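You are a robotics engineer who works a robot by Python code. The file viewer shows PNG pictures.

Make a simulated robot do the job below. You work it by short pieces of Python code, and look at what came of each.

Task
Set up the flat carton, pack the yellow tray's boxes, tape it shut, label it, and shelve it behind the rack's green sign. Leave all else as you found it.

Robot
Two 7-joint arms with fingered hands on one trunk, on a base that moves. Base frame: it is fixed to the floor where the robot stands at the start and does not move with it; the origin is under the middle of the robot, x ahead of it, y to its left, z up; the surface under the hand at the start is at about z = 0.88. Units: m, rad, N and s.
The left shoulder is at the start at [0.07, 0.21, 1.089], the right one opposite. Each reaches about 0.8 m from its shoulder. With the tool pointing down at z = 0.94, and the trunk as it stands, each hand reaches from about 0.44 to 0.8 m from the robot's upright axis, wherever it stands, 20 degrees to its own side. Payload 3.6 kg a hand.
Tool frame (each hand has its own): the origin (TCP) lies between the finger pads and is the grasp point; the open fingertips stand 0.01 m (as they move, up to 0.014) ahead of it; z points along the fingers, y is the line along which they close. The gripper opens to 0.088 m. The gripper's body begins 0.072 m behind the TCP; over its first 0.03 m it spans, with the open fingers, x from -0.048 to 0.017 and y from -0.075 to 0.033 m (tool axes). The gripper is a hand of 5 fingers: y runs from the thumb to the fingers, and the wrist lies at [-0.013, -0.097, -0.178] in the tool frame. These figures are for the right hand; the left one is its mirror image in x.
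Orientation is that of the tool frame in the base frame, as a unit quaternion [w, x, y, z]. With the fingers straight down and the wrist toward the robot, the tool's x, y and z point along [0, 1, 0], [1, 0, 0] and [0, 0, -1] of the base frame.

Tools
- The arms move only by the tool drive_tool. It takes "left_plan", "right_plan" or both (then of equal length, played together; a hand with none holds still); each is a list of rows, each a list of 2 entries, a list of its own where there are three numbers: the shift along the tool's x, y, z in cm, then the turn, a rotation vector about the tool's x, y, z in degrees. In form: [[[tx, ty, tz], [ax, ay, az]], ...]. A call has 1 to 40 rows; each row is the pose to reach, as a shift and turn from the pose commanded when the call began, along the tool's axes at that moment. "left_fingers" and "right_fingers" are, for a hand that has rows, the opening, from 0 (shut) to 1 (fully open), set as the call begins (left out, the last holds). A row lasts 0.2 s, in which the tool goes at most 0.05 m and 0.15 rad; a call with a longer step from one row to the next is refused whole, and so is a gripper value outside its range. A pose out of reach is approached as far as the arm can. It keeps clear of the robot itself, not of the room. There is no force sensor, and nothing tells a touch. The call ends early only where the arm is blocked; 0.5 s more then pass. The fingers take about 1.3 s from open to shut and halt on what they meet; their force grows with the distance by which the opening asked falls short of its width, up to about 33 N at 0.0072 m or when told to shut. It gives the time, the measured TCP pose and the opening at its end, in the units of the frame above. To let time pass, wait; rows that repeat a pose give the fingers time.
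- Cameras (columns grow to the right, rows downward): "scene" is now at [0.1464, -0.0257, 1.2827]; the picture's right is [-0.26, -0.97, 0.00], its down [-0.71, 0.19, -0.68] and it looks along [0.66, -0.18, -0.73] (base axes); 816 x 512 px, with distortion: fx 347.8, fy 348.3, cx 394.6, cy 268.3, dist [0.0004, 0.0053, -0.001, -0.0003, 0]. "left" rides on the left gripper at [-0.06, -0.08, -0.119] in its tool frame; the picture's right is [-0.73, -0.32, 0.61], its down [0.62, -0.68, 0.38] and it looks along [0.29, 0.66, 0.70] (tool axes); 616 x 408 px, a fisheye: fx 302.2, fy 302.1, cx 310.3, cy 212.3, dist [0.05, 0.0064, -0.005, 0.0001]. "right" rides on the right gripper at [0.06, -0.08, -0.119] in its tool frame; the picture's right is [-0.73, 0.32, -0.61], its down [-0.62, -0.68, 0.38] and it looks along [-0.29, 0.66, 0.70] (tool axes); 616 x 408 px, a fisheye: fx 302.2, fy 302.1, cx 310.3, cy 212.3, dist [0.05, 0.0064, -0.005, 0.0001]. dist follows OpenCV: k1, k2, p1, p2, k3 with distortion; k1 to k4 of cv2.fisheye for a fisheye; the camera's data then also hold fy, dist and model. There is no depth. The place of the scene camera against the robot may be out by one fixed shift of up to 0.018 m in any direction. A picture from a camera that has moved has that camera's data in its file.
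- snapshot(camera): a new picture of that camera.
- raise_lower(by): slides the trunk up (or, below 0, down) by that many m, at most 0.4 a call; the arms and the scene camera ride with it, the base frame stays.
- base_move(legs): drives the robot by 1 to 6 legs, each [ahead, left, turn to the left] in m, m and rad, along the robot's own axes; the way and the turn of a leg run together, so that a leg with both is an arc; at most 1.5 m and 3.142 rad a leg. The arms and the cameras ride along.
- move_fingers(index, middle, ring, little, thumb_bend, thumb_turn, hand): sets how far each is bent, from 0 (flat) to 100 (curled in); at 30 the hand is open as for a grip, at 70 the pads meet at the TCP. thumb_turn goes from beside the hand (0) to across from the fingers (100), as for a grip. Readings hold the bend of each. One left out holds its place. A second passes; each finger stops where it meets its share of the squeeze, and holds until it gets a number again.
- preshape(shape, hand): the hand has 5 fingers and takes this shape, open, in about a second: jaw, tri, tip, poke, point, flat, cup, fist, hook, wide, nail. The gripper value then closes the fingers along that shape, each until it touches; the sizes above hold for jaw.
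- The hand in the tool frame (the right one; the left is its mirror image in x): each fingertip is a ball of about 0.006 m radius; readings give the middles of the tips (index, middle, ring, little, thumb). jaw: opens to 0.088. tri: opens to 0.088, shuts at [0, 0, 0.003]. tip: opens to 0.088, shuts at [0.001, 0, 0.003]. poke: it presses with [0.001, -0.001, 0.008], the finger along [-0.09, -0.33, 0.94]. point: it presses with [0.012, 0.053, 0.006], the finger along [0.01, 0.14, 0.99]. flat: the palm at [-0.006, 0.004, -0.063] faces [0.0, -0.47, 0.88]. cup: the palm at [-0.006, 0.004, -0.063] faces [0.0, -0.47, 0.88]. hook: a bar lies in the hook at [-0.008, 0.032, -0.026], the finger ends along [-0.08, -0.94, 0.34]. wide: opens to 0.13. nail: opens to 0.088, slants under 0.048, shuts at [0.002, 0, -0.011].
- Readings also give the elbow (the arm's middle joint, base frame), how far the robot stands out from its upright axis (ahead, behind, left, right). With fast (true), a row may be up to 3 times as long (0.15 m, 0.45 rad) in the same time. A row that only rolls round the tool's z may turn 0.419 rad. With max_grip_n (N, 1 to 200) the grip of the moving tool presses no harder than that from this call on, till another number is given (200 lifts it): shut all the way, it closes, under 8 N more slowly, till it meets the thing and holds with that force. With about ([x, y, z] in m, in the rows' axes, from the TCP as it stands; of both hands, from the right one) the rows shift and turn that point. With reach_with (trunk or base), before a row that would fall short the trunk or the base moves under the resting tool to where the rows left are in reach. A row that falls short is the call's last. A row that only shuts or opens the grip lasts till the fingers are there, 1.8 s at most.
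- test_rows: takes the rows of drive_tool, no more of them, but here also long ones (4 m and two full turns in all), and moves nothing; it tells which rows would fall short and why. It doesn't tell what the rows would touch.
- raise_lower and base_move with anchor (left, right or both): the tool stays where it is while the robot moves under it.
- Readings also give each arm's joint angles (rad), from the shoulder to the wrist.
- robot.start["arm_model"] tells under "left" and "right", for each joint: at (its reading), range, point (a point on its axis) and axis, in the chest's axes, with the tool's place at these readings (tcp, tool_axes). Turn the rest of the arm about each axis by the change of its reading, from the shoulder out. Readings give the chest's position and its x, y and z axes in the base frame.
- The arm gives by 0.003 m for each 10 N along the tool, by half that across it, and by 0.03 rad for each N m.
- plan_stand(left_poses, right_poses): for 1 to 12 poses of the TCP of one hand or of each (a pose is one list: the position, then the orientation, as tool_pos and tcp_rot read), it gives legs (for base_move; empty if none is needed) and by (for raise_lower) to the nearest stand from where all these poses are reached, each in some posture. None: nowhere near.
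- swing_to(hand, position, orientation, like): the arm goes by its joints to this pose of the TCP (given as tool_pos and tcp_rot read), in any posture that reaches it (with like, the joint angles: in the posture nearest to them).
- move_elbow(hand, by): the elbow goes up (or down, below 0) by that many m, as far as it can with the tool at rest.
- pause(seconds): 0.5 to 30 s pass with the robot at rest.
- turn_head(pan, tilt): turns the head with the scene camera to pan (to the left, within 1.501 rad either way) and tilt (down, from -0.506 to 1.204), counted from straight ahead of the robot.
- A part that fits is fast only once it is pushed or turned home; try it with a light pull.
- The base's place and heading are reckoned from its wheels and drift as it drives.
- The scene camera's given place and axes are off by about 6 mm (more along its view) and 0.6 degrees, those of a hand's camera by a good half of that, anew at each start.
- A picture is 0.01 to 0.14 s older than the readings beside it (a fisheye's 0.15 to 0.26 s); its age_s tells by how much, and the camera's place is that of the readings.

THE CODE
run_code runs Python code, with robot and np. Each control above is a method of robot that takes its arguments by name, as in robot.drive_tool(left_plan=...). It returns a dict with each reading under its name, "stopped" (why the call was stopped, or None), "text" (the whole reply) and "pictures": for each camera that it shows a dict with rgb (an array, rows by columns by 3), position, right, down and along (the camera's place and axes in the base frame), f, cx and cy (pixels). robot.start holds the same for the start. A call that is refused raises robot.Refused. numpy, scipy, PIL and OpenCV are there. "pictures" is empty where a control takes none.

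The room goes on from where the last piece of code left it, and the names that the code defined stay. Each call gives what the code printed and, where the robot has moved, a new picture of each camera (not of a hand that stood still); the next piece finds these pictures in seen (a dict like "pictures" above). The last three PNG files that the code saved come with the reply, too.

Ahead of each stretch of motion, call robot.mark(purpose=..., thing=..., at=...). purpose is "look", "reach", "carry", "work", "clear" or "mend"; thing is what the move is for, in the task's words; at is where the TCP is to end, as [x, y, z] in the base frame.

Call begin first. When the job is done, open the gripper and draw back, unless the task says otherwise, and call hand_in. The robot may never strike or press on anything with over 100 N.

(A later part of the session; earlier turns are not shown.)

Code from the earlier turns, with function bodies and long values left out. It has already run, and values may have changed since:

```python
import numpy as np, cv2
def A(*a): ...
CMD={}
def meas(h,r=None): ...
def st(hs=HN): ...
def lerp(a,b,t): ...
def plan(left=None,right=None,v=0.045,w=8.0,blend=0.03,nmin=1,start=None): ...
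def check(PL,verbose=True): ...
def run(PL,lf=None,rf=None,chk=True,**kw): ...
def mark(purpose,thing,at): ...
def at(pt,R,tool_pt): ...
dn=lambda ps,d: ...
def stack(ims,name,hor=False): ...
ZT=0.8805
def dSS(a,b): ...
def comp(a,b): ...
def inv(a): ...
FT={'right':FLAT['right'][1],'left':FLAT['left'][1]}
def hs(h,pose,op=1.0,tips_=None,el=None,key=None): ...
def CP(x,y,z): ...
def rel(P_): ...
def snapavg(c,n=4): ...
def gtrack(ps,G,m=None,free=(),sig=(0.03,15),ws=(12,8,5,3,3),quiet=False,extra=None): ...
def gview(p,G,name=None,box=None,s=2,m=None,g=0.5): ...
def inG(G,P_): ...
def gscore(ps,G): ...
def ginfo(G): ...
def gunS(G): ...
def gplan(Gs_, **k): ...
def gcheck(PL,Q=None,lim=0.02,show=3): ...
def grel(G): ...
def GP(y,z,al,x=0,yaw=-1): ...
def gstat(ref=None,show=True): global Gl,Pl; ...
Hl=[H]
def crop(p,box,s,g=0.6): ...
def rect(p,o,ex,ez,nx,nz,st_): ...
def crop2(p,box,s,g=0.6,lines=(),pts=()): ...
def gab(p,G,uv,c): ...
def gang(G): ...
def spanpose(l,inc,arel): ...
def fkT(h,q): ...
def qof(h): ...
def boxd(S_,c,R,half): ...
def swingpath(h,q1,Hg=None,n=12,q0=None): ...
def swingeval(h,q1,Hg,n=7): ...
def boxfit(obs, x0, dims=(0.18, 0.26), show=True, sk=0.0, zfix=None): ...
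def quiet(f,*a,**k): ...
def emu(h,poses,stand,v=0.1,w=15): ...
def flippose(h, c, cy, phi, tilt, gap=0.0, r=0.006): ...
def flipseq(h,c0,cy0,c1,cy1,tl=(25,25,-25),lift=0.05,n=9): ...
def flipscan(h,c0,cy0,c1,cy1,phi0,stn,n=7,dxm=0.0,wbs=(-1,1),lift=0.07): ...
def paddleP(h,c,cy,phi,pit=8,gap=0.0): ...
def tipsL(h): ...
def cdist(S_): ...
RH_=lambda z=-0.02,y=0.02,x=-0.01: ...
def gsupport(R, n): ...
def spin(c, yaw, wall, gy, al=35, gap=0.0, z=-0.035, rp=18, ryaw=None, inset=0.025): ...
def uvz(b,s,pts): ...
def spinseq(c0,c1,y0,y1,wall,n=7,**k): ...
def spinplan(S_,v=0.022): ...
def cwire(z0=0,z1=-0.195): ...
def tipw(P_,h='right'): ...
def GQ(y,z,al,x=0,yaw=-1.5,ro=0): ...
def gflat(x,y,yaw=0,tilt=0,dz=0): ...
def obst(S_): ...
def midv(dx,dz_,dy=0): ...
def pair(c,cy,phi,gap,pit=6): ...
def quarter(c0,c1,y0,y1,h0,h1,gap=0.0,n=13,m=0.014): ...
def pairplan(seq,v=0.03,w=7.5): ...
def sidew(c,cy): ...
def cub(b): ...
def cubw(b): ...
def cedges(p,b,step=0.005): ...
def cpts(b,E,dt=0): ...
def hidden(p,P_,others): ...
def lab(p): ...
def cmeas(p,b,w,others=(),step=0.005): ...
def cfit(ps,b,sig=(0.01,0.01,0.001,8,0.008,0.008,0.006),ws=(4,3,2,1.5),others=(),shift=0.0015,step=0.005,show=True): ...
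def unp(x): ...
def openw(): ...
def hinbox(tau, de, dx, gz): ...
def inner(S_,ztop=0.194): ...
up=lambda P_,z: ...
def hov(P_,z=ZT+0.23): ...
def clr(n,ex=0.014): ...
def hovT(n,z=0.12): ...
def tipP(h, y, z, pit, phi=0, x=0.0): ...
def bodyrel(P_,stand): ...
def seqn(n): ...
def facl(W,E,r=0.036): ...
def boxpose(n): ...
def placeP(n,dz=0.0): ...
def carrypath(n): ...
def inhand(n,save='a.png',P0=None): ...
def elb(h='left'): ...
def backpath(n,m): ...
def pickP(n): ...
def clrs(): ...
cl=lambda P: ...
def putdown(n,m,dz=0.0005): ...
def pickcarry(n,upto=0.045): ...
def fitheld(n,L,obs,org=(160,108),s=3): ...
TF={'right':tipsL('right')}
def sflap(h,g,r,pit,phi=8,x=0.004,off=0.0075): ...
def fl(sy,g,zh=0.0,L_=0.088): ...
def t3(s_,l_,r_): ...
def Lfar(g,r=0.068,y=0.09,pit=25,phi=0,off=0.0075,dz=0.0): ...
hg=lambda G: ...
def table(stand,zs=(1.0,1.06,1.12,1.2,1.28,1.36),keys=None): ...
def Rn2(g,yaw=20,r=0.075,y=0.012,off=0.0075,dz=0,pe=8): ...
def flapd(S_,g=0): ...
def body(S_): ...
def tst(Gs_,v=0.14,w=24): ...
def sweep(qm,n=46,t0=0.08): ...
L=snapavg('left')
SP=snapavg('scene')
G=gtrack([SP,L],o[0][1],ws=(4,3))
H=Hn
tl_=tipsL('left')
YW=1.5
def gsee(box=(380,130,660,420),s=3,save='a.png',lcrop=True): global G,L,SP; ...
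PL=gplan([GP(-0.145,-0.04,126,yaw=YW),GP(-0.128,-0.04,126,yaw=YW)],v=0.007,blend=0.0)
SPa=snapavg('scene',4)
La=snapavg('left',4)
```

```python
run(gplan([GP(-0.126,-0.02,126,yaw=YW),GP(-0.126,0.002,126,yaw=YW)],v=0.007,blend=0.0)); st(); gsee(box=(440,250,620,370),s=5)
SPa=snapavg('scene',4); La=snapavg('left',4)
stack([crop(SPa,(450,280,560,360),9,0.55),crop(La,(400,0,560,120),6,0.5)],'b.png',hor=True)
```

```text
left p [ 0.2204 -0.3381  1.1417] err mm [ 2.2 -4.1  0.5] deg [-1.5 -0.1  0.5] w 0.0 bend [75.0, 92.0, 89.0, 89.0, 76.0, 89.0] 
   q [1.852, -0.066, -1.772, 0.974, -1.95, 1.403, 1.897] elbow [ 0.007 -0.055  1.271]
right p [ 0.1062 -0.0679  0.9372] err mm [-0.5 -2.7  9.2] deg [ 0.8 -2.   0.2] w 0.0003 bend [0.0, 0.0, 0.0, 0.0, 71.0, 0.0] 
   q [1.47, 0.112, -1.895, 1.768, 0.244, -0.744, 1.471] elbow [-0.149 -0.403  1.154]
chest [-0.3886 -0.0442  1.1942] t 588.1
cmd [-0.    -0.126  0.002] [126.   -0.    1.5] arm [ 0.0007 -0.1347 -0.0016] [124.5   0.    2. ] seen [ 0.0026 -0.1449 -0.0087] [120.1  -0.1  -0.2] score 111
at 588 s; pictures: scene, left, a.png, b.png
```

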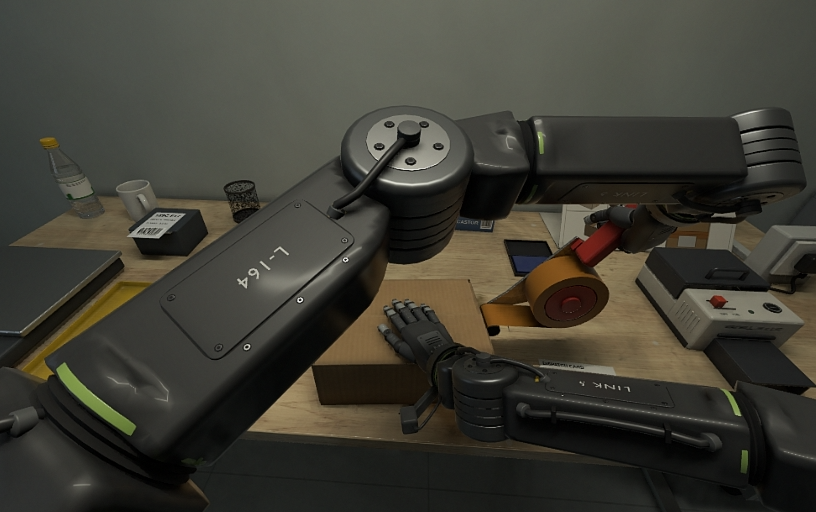

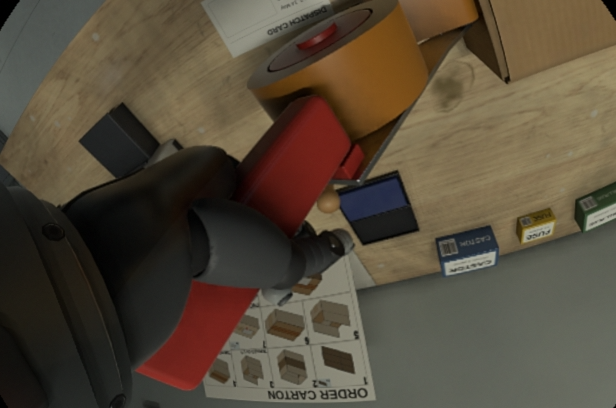

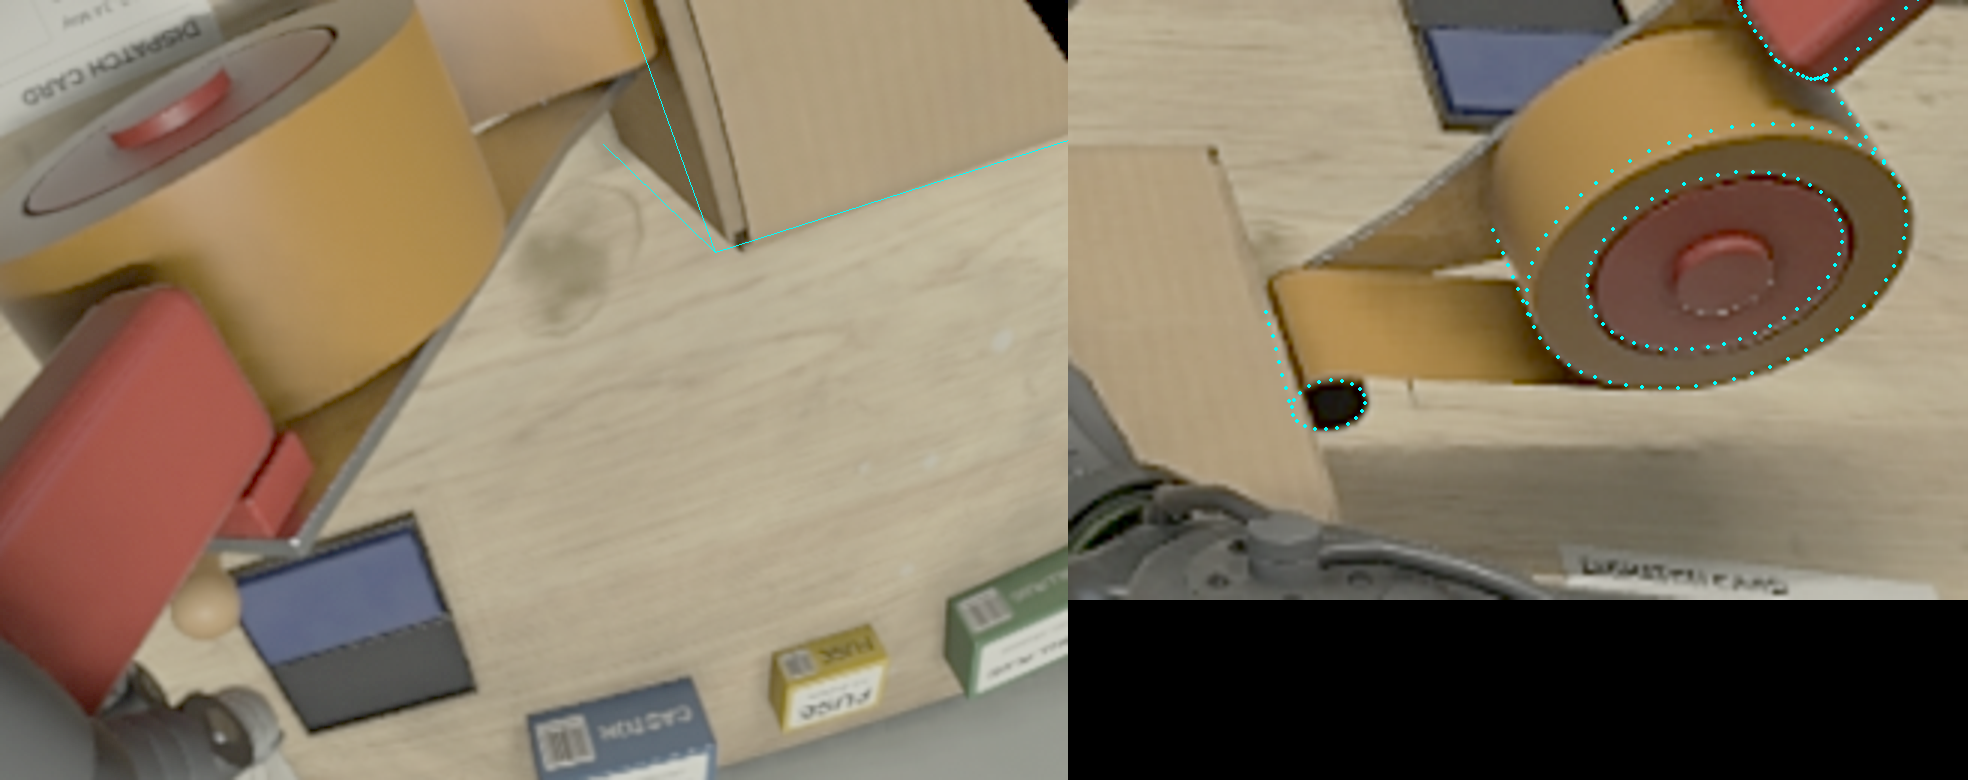

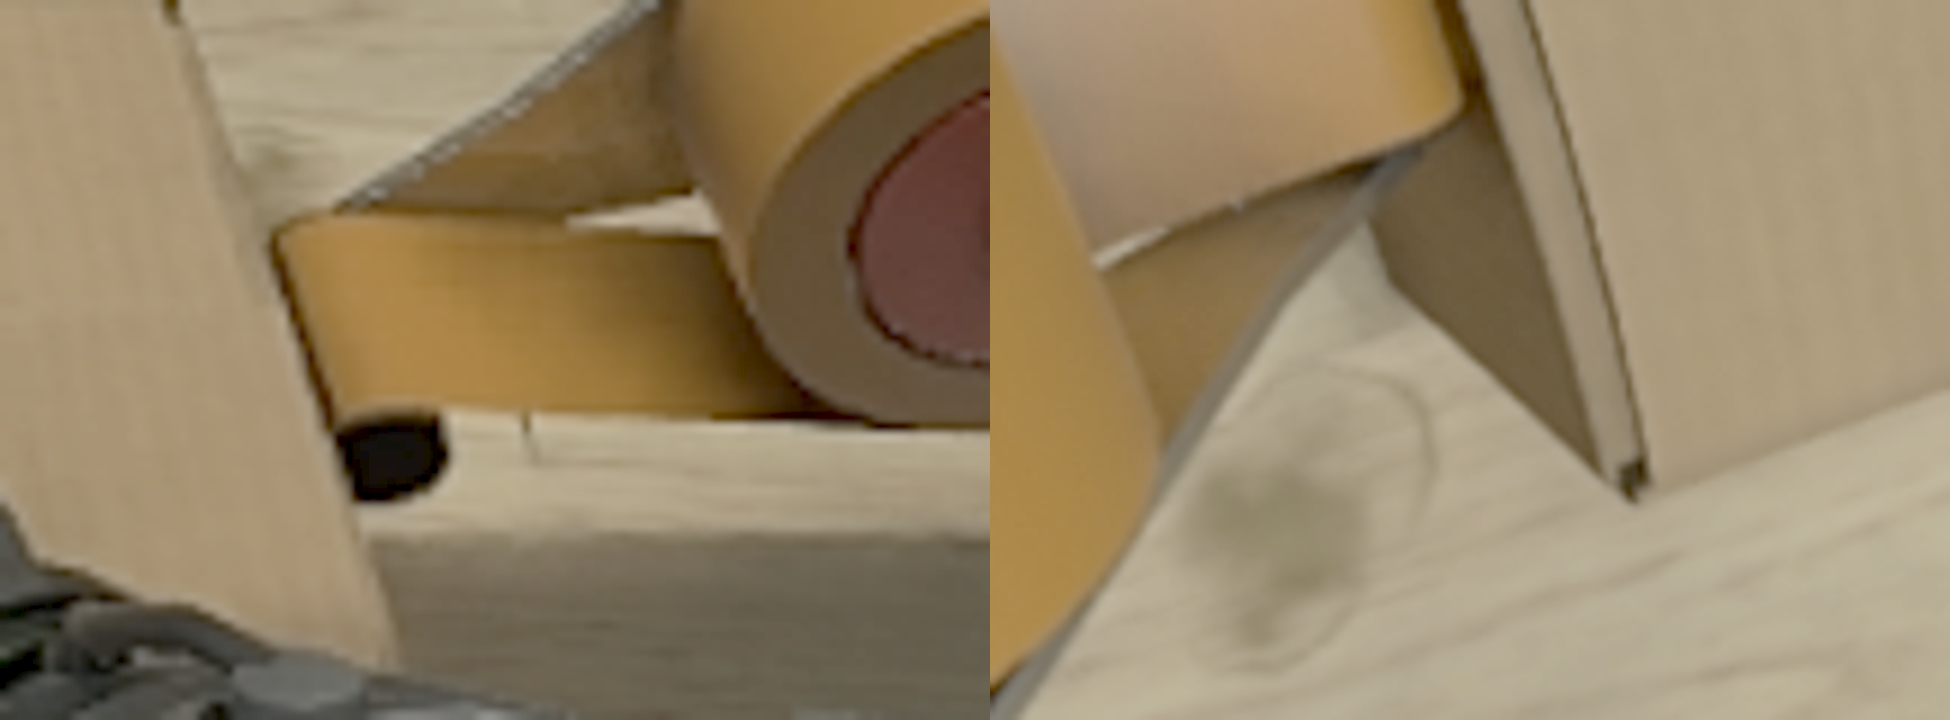

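```python
H=Hl[0]; Gc=comp(CMD['left'],inv(H)); print(rel(Gc[0]),gang(Gc))
Gs=[GP(-0.136,0.002,118,yaw=1),GP(-0.133,0.006,112,yaw=1),GP(-0.127,0.0065,104,yaw=0.5),GP(-0.118,0.006,97,yaw=0),GP(-0.10,0.006,91,yaw=0),GP(-0.072,0.006,86,yaw=0)]
PL=gplan(Gs,v=0.008,w=3.0,blend=0.0); print(len(PL['left'])); run(PL); st(); gsee(box=(380,200,560,370),s=5)
SPa=snapavg('scene',4); La=snapavg('left',4)
stack([crop(SPa,(410,270,520,360),9,0.55),crop(La,(340,0,560,160),4,0.5)],'b.png',hor=True)
```

```text
[ 0.0018 -0.136  -0.0053] [121.6  -0.1  -0.7]
16
left p [ 0.2048 -0.1476  1.2168] err mm [-2.2 -0.8  8.9] deg [-1.5  0.7  0.3] w 0.0 bend [74.0, 92.0, 88.0, 89.0, 70.0, 89.0] 
   q [2.168, 0.805, -1.841, 1.995, -2.042, 1.079, 2.461] elbow [0.029 0.214 1.314]
right p [ 0.1053 -0.0628  0.9361] err mm [-1.5  2.4  8.1] deg [ 0.3 -2.   0.5] w 0.0003 bend [0.0, 0.0, 0.0, 0.0, 70.0, 0.0] 
   q [1.475, 0.11, -1.899, 1.763, 0.255, -0.733, 1.464] elbow [-0.145 -0.4    1.155]
chest [-0.3921 -0.0402  1.1916] t 592.0
cmd [-0.    -0.072  0.006] [86.  0. -0.] arm [-0.0056 -0.0786  0.015 ] [84.5  0.8  0.3] seen [ 0.0044 -0.088   0.0112] [83.5 -0.2  1.1] score 125
at 592 s; pictures: scene, right, left, a.png, b.png
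```

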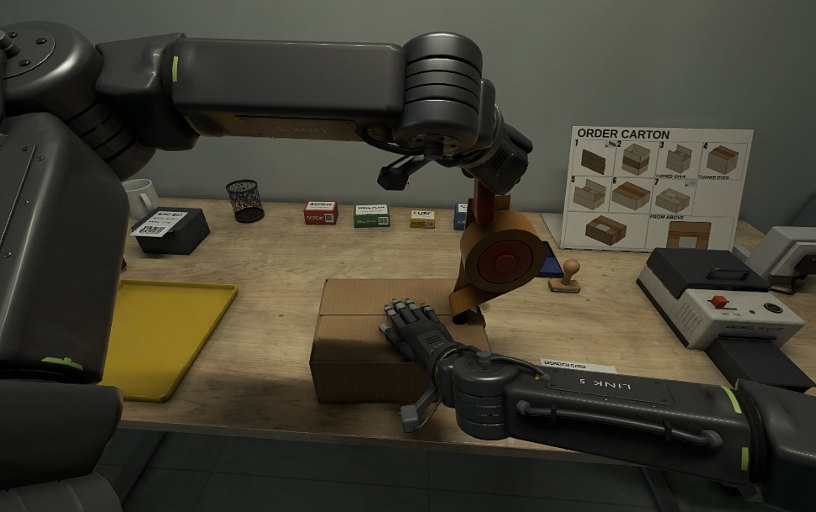

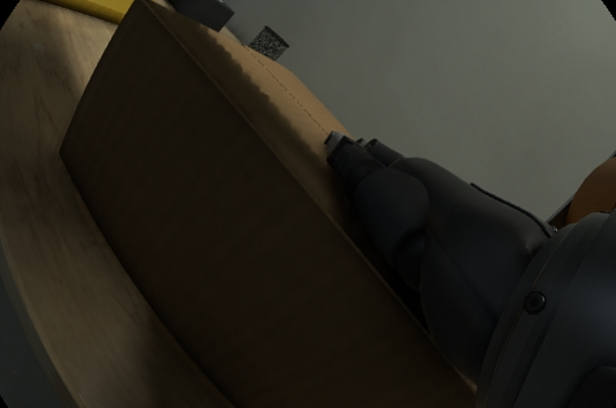

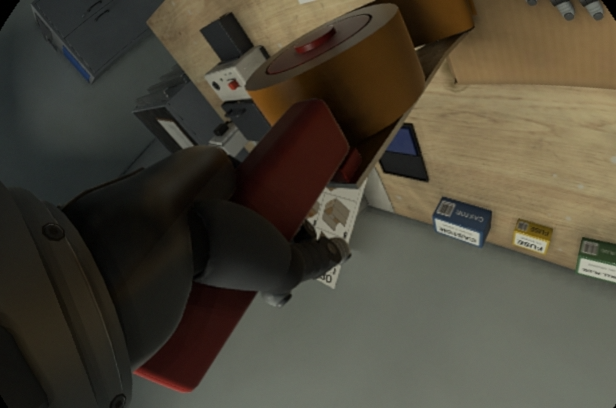

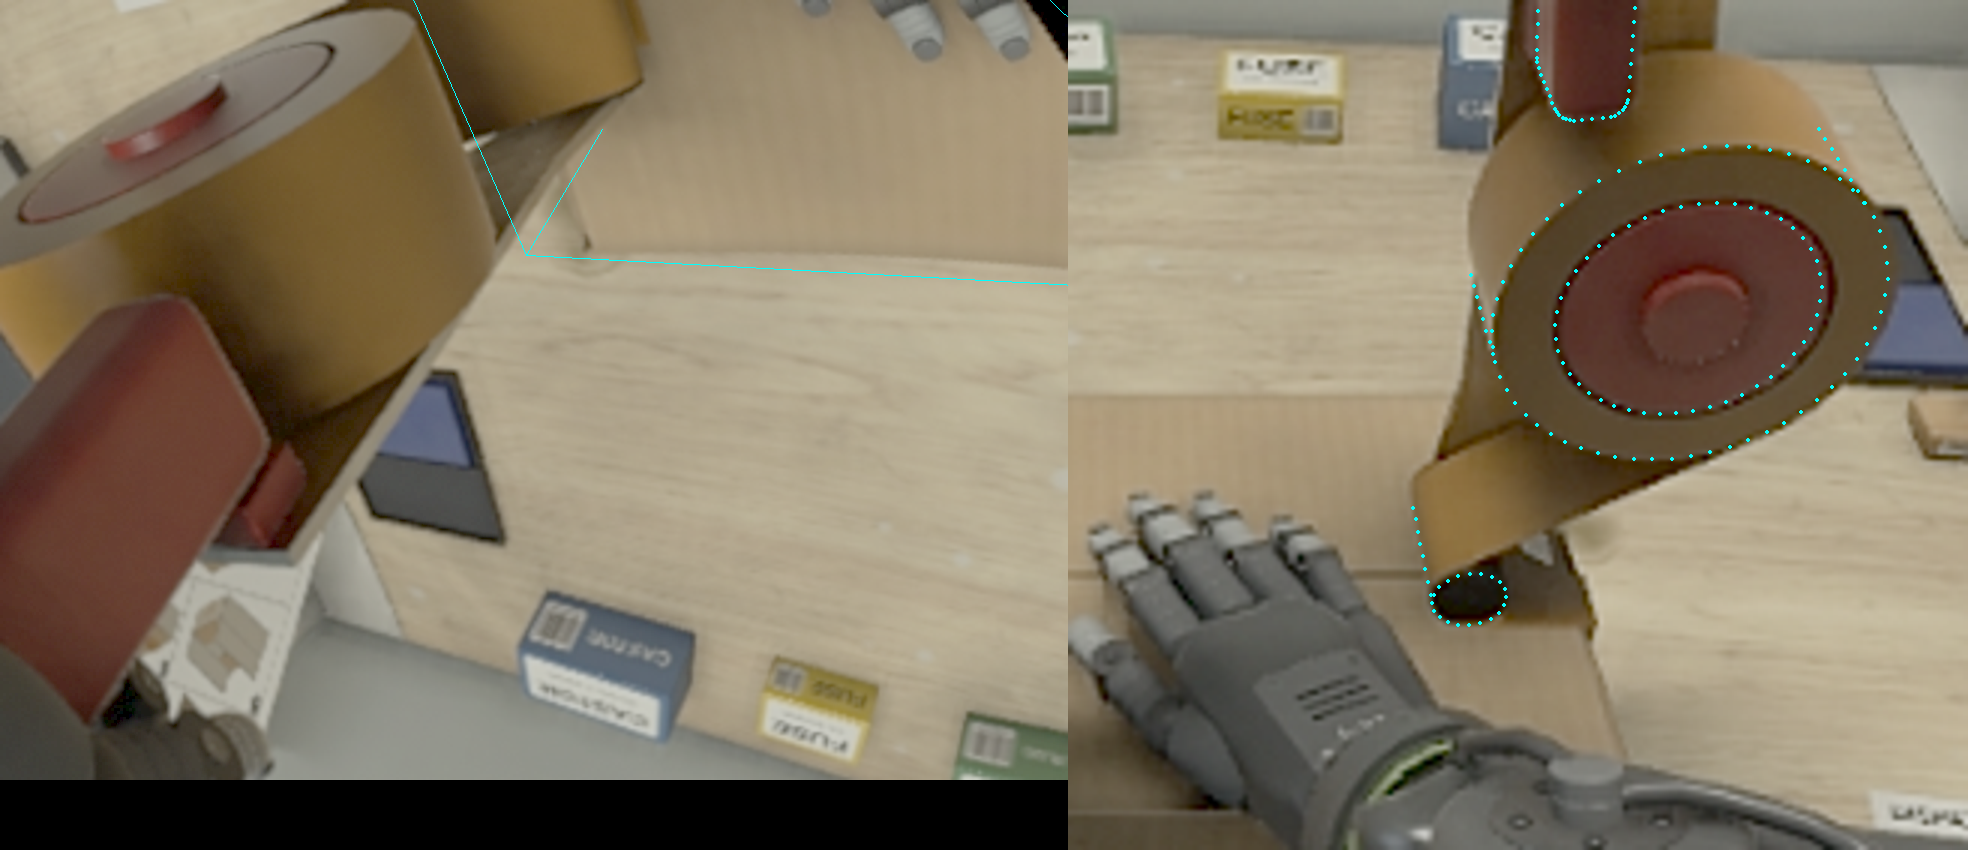

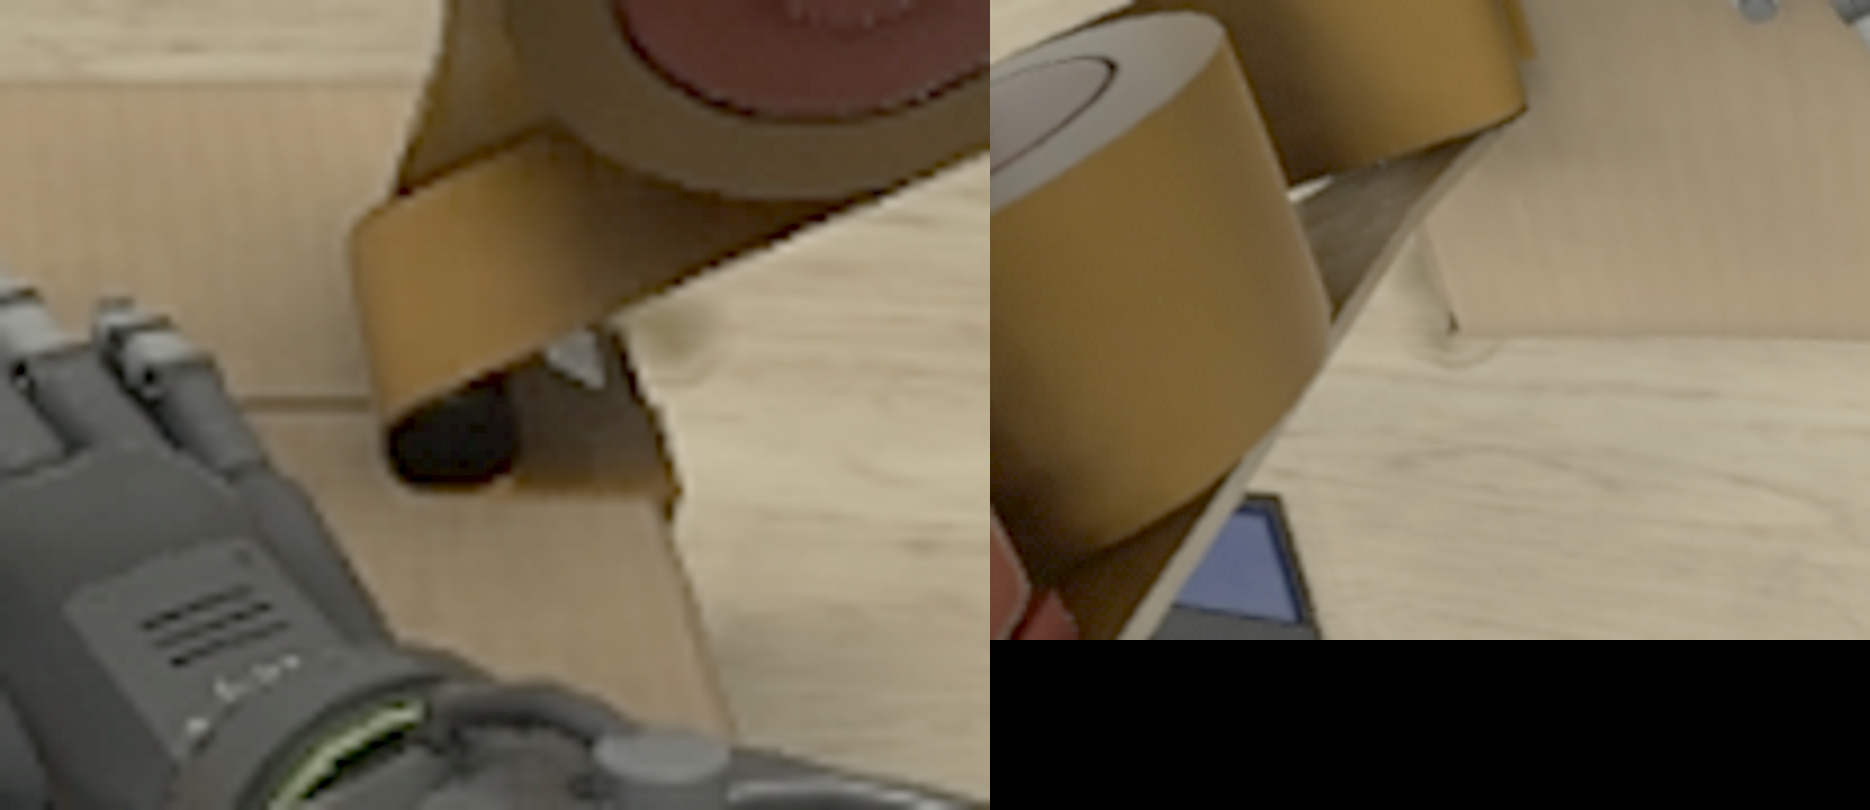

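```python
H=Hl[0]; Gc=comp(CMD['left'],inv(H)); print(rel(Gc[0]),gang(Gc))
run(gplan([GP(-0.069,0.0065,84,x=0.004,yaw=0)],v=0.006,blend=0.0))
c=CMD['right']; mark('clear','long top flaps',up(c,0.04)[0]); run({'right':[up(c,0.015),up(c,0.03),dn(c,A(-0.02,0,0.042))]}); st()
gsee(box=(290,200,560,410),s=5,lcrop=False); stack([crop2(SP,(290,250,560,420),5,0.6,cwire(0,-0.102)+[[CP(0,-0.13,0),CP(0,0.13,0)]])],'b.png')
```

```text
[ 0.0099 -0.0814  0.0021] [85.  -1.1  0.7]
left p [ 0.2042 -0.1313  1.2161] err mm [ 0.1 -0.2  4.3] deg [0.3 0.7 0.1] w 0.0 bend [74.0, 92.0, 88.0, 89.0, 73.0, 89.0] 
   q [2.185, 0.862, -1.834, 2.035, -2.002, 1.082, 2.41] elbow [0.023 0.228 1.31 ]
right p [ 0.0861 -0.067   0.9705] err mm [-0.7 -1.8  0.5] deg [-0.1 -0.1 -0.1] w 0.0805 bend [0.0, 3.0, 0.0, 0.0, 70.0, 0.0] 
   q [1.581, 0.138, -1.876, 1.895, 0.38, -0.815, 1.463] elbow [-0.153 -0.409  1.186]
chest [-0.3895 -0.042   1.1919] t 594.5
cmd [ 0.004  -0.069   0.0065] [84.  0. -0.] arm [ 0.0014 -0.0678  0.0114] [84.4  0.7  0.1] seen [-0.0036 -0.0616  0.0125] [86.1  1.2  1.1] score 147
at 594 s; pictures: scene, right, left, a.png, b.png
```

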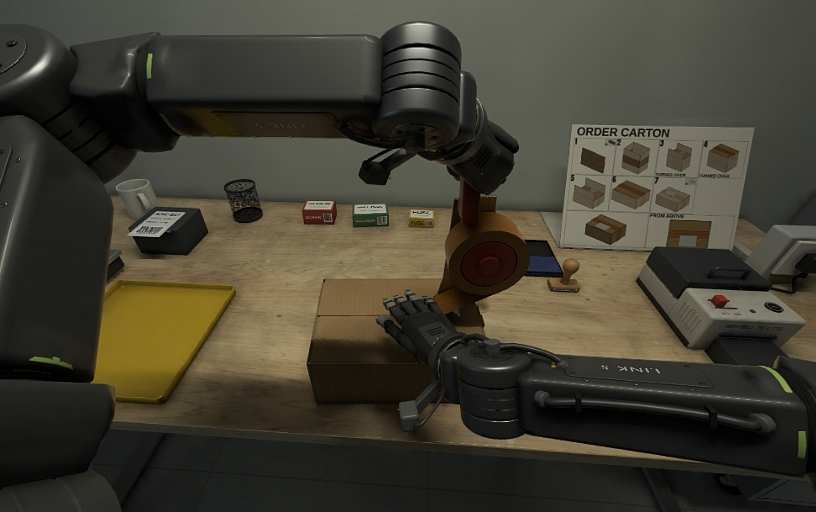

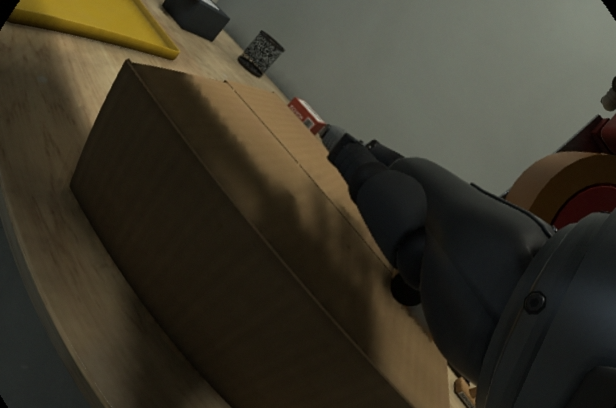

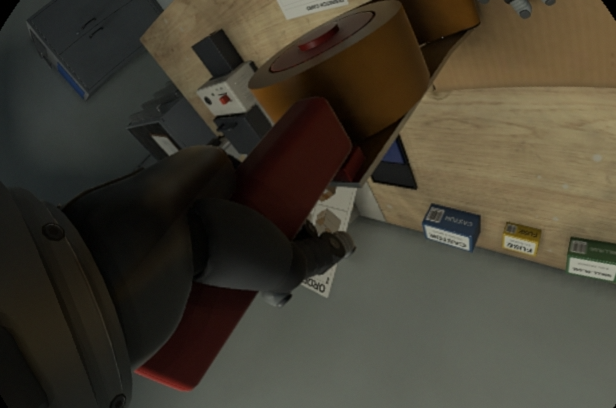

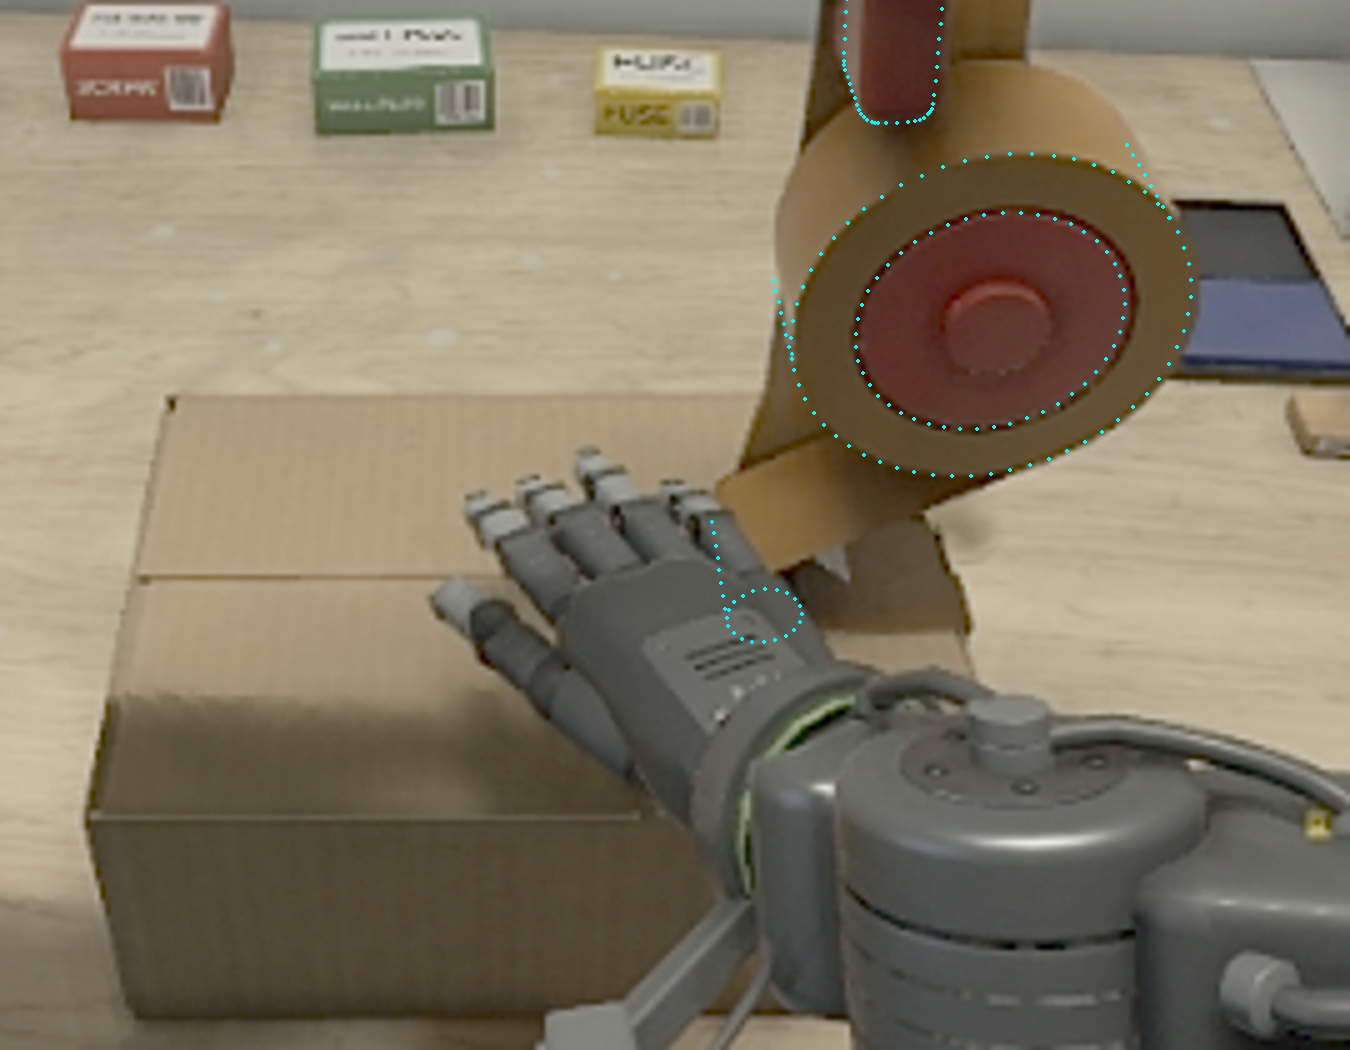

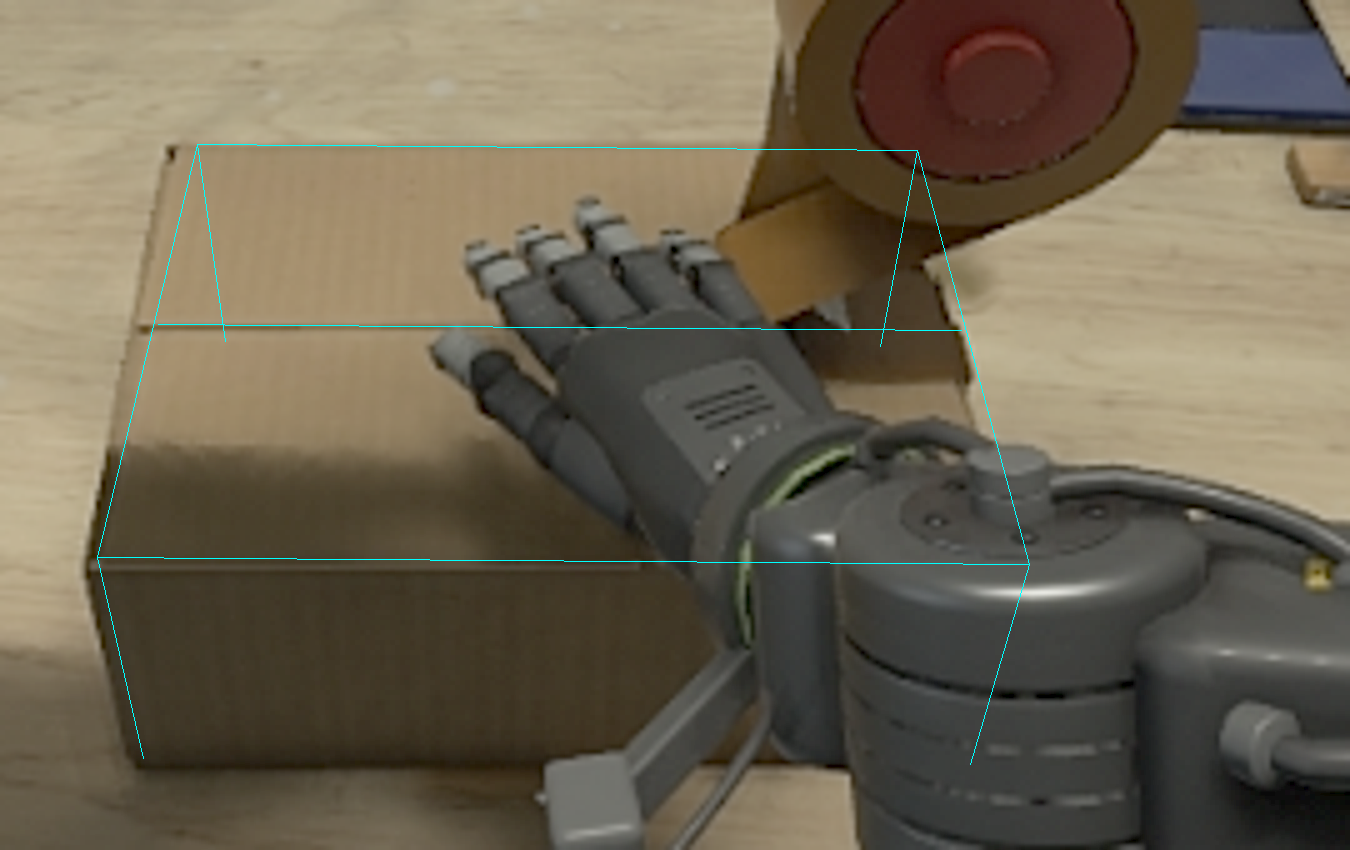

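```python
xc,yc,CY=0.1525,-0.047,3.9; H=Hl[0]
Gc=comp(CMD['left'],inv(H)); print(rel(Gc[0]),gang(Gc))
PB=lambda gap,x=0.0: paddleP('right',CP(x,0,-0.035),CY+1.5,78,15,gap)
c=CMD['right']; r1=at(CP(-0.07,-0.03,0.04),lerp(c,PB(0.03),0.1)[1],FT['right']); r2=at(CP(-0.06,-0.17,0.02),lerp(c,PB(0.03),0.7)[1],FT['right'])
PR=plan(right=[r1,r2,PB(0.028)],v=0.035)['right']
PLg=gplan([GP(-0.03,0.007,82,yaw=0),GP(0.05,0.007,76,yaw=0),GP(0.112,0.007,68,yaw=0)],v=0.012,blend=0.0)['left']
PLg=[CMD['left']]*2+PLg; N=max(len(PR),len(PLg)); print(len(PR),len(PLg))
PR=PR+[PR[-1]]*(N-len(PR)); PLg=PLg+[PLg[-1]]*(N-len(PLg))
for a,b in list(zip(PLg,PR))[::2]:
    Sb=hs('right',b,tips_=TF['right']); print(body(Sb),round(float((Sb[:,2]-Sb[:,3]).min()-ZT),3),dSS(gunS(comp(a,inv(H))),Sb))
check({'left':PLg,'right':PR})
```

```text
[-0.0014 -0.0687  0.0076] [85.7  0.6  0.5]
15 19
(0.031, 'ring') 0.132 (0.023, 'gun', 'little')
(0.032, 'ring') 0.134 (0.04, 'gun', 'ring')
(0.022, 'little') 0.124 (0.047, 'gun', 'middle')
(0.017, 'ring') 0.112 (0.054, 'gun', 'index')
(0.026, 'middle') 0.098 (0.09, 'gun', 'index')
(0.034, 'middle') 0.079 (0.131, 'gun', 'index')
(0.026, 'index') 0.048 (0.16, 'gun', 'thumb')
(0.023, 'middle') 0.032 (0.191, 'gun', 'thumb')
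(0.023, 'middle') 0.032 (0.219, 'gun', 'thumb')
(0.023, 'middle') 0.032 (0.234, 'gun', 'thumb')
19 rows: every row is in reach
at 594 s; pictures: scene
```

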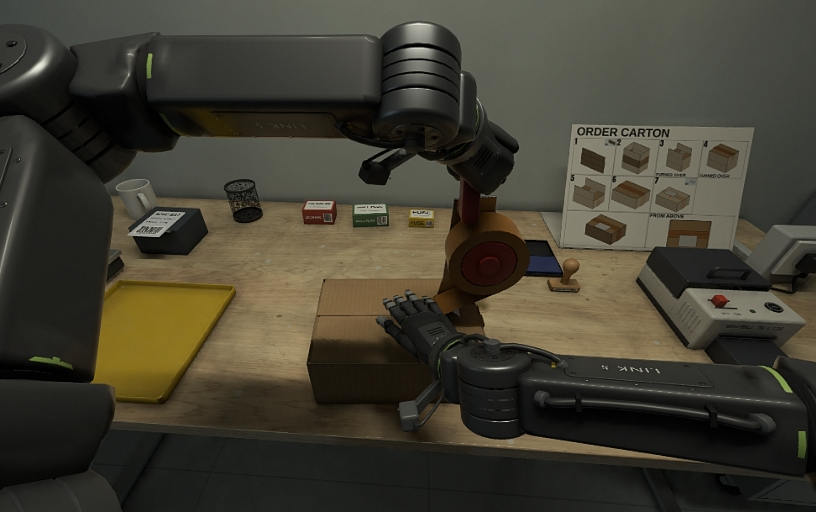

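```python
mark('work','tape on the carton',PLg[-1][0]); run({'left':PLg,'right':PR}); st()
gsee(box=(250,170,560,410),s=4,lcrop=False); Rr=snapavg('right'); stack([crop2(SP,(290,250,560,420),4,0.6,cwire(0,-0.102)+[[CP(0,-0.13,0),CP(0,0.13,0)]]),crop2(Rr,(100,0,400,300),3,0.5,cwire(0,-0.102))],'b.png',hor=True)
```

```text
left p [0.1872 0.1162 1.2095] err mm [ 1.  -0.8  2.5] deg [-0.9  1.   0.4] w 0.0 bend [74.0, 92.0, 88.0, 89.0, 73.0, 89.0] 
   q [2.26, 1.859, -1.742, 2.286, -1.621, 0.873, 1.733] elbow [-0.142  0.406  1.15 ]
right p [ 0.0848 -0.1785  0.9736] err mm [-0.5 -0.5 -0.1] deg [-0.1 -0.   0.2] w 0.0805 bend [0.0, 0.0, 0.0, 0.0, 32.0, 0.0] 
   q [1.248, 0.585, -1.784, 1.686, 0.881, 0.199, 2.047] elbow [-0.254 -0.502  1.099]
chest [-0.3881 -0.041   1.1895] t 599.7
cmd [-0.     0.112  0.007] [68.  0.  0.] arm [-0.0027  0.1076  0.0111] [67.2  1.   0.4] seen [-0.0034  0.1048  0.0133] [66.3  1.3 -0.2] score 161
at 600 s; pictures: scene, right, left, a.png, b.png
```

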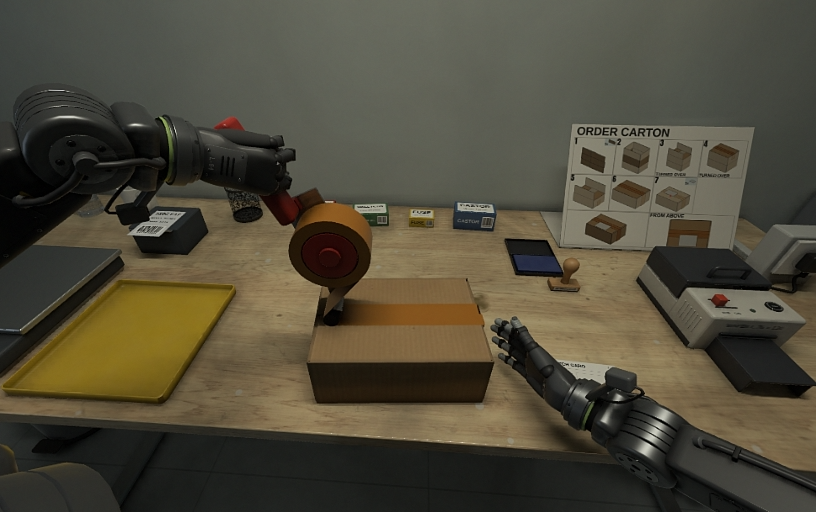

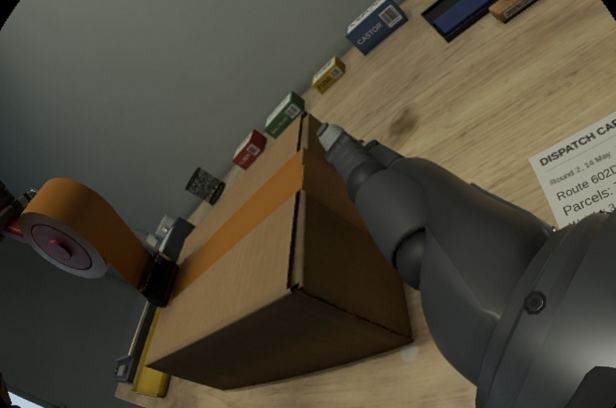

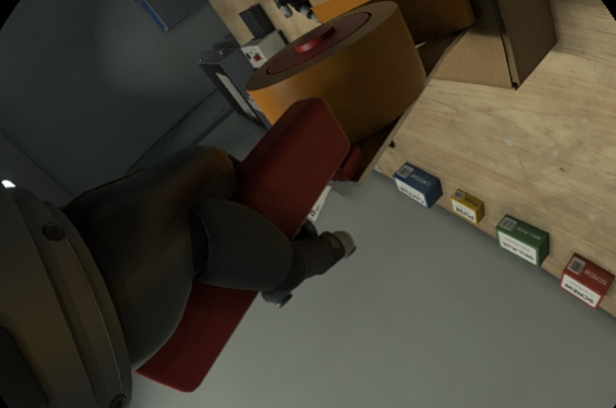

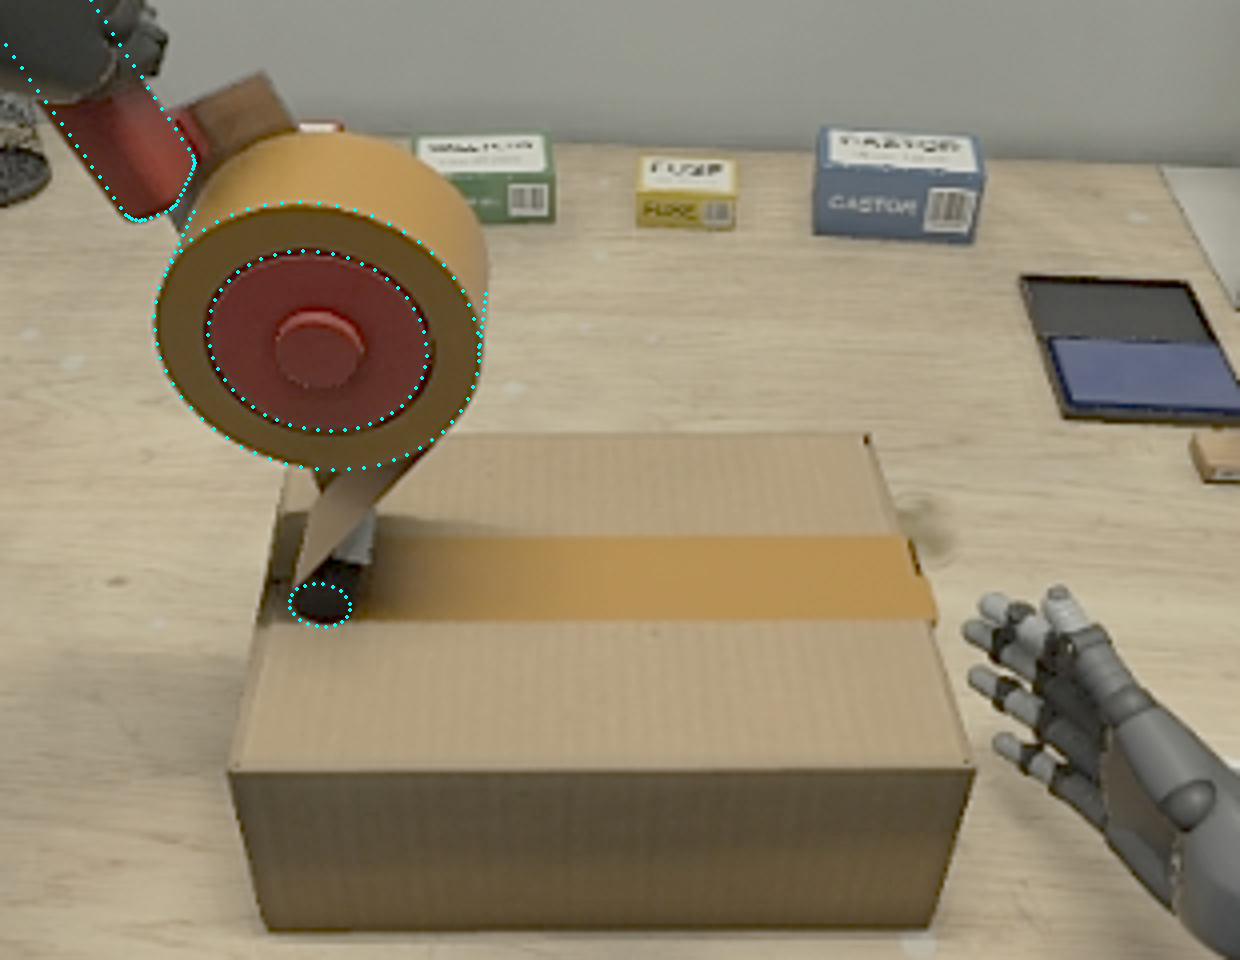

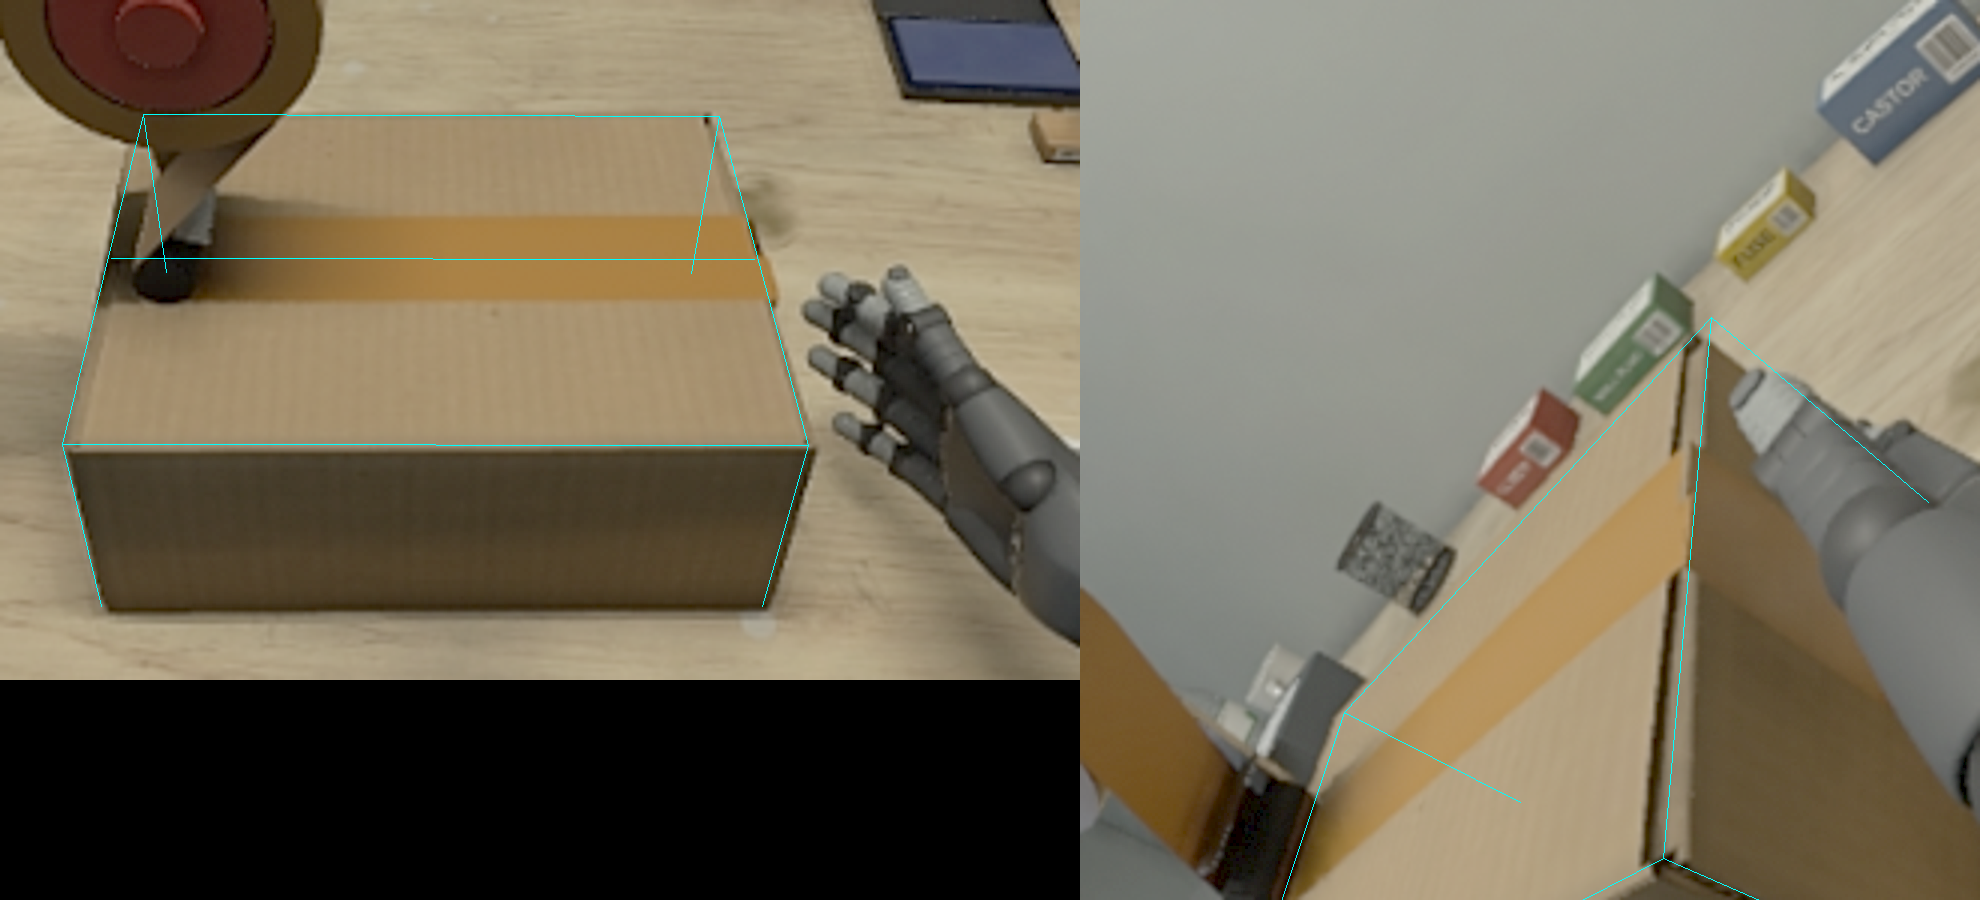

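```python
def press(y,z,th,al,F,yaw=0.0,cl_=0.009,ca=0.0008):
    n=A(np.sin(np.radians(th)),np.cos(np.radians(th))); a=np.radians(al); xh=A(-np.sin(a),np.cos(a)); yh=A(np.cos(a),np.sin(a))
    p=A(y,z)+0.0115*n-F*(cl_*(n@xh)*xh+ca*(n@yh)*yh); return GP(p[0],p[1],al,yaw=yaw)
YE=0.132
edge=[press(0.120,0.001,0,66,3),press(YE-0.002,0.001,0,64,3),press(YE,0.001,20,58,3.5,0.5),press(YE,0.001,40,50,3.5,1),press(YE,0.001,60,42,3.5,1.5),press(YE,0.0,78,35,3.5,1.5),press(YE,-0.004,90,30,3.5,1.5)]
wall=[press(YE,-0.025,90,26,3.5,1.5),press(YE,-0.046,90,24,3.5,1.5)]
for G_ in edge+wall: print(rel(G_[0]),gang(G_))
PL=gplan(edge+wall,v=0.007,w=3.5,blend=0.0); print(len(PL['left'])); check(PL)
print([j['range'] for j in robot.start['arm_model']['left']['joints']] if 0 else '')
S_=hs('left',PL['left'][-1],tips_=tl_); print((S_[:,2]-S_[:,3]).min()-ZT)
```

```text
[0.     0.1291 0.006 ] [66.  0.  0.]
[-0.      0.1397  0.0054] [64.  0.  0.]
[0.    0.14  0.006] [58.   0.   0.5]
[-0.      0.1376  0.0077] [50.  0.  1.]
[-0.      0.1355  0.0098] [42.   0.   1.5]
[0.     0.1341 0.011 ] [35.   0.   1.5]
[0.     0.1335 0.0084] [30.   0.   1.5]
[ 0.      0.1352 -0.0137] [26.   0.   1.5]
[-0.      0.136  -0.0353] [24.   0.   1.5]
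22
22 rows: every row is in reach

0.07886305558394258
at 600 s; pictures: scene
```

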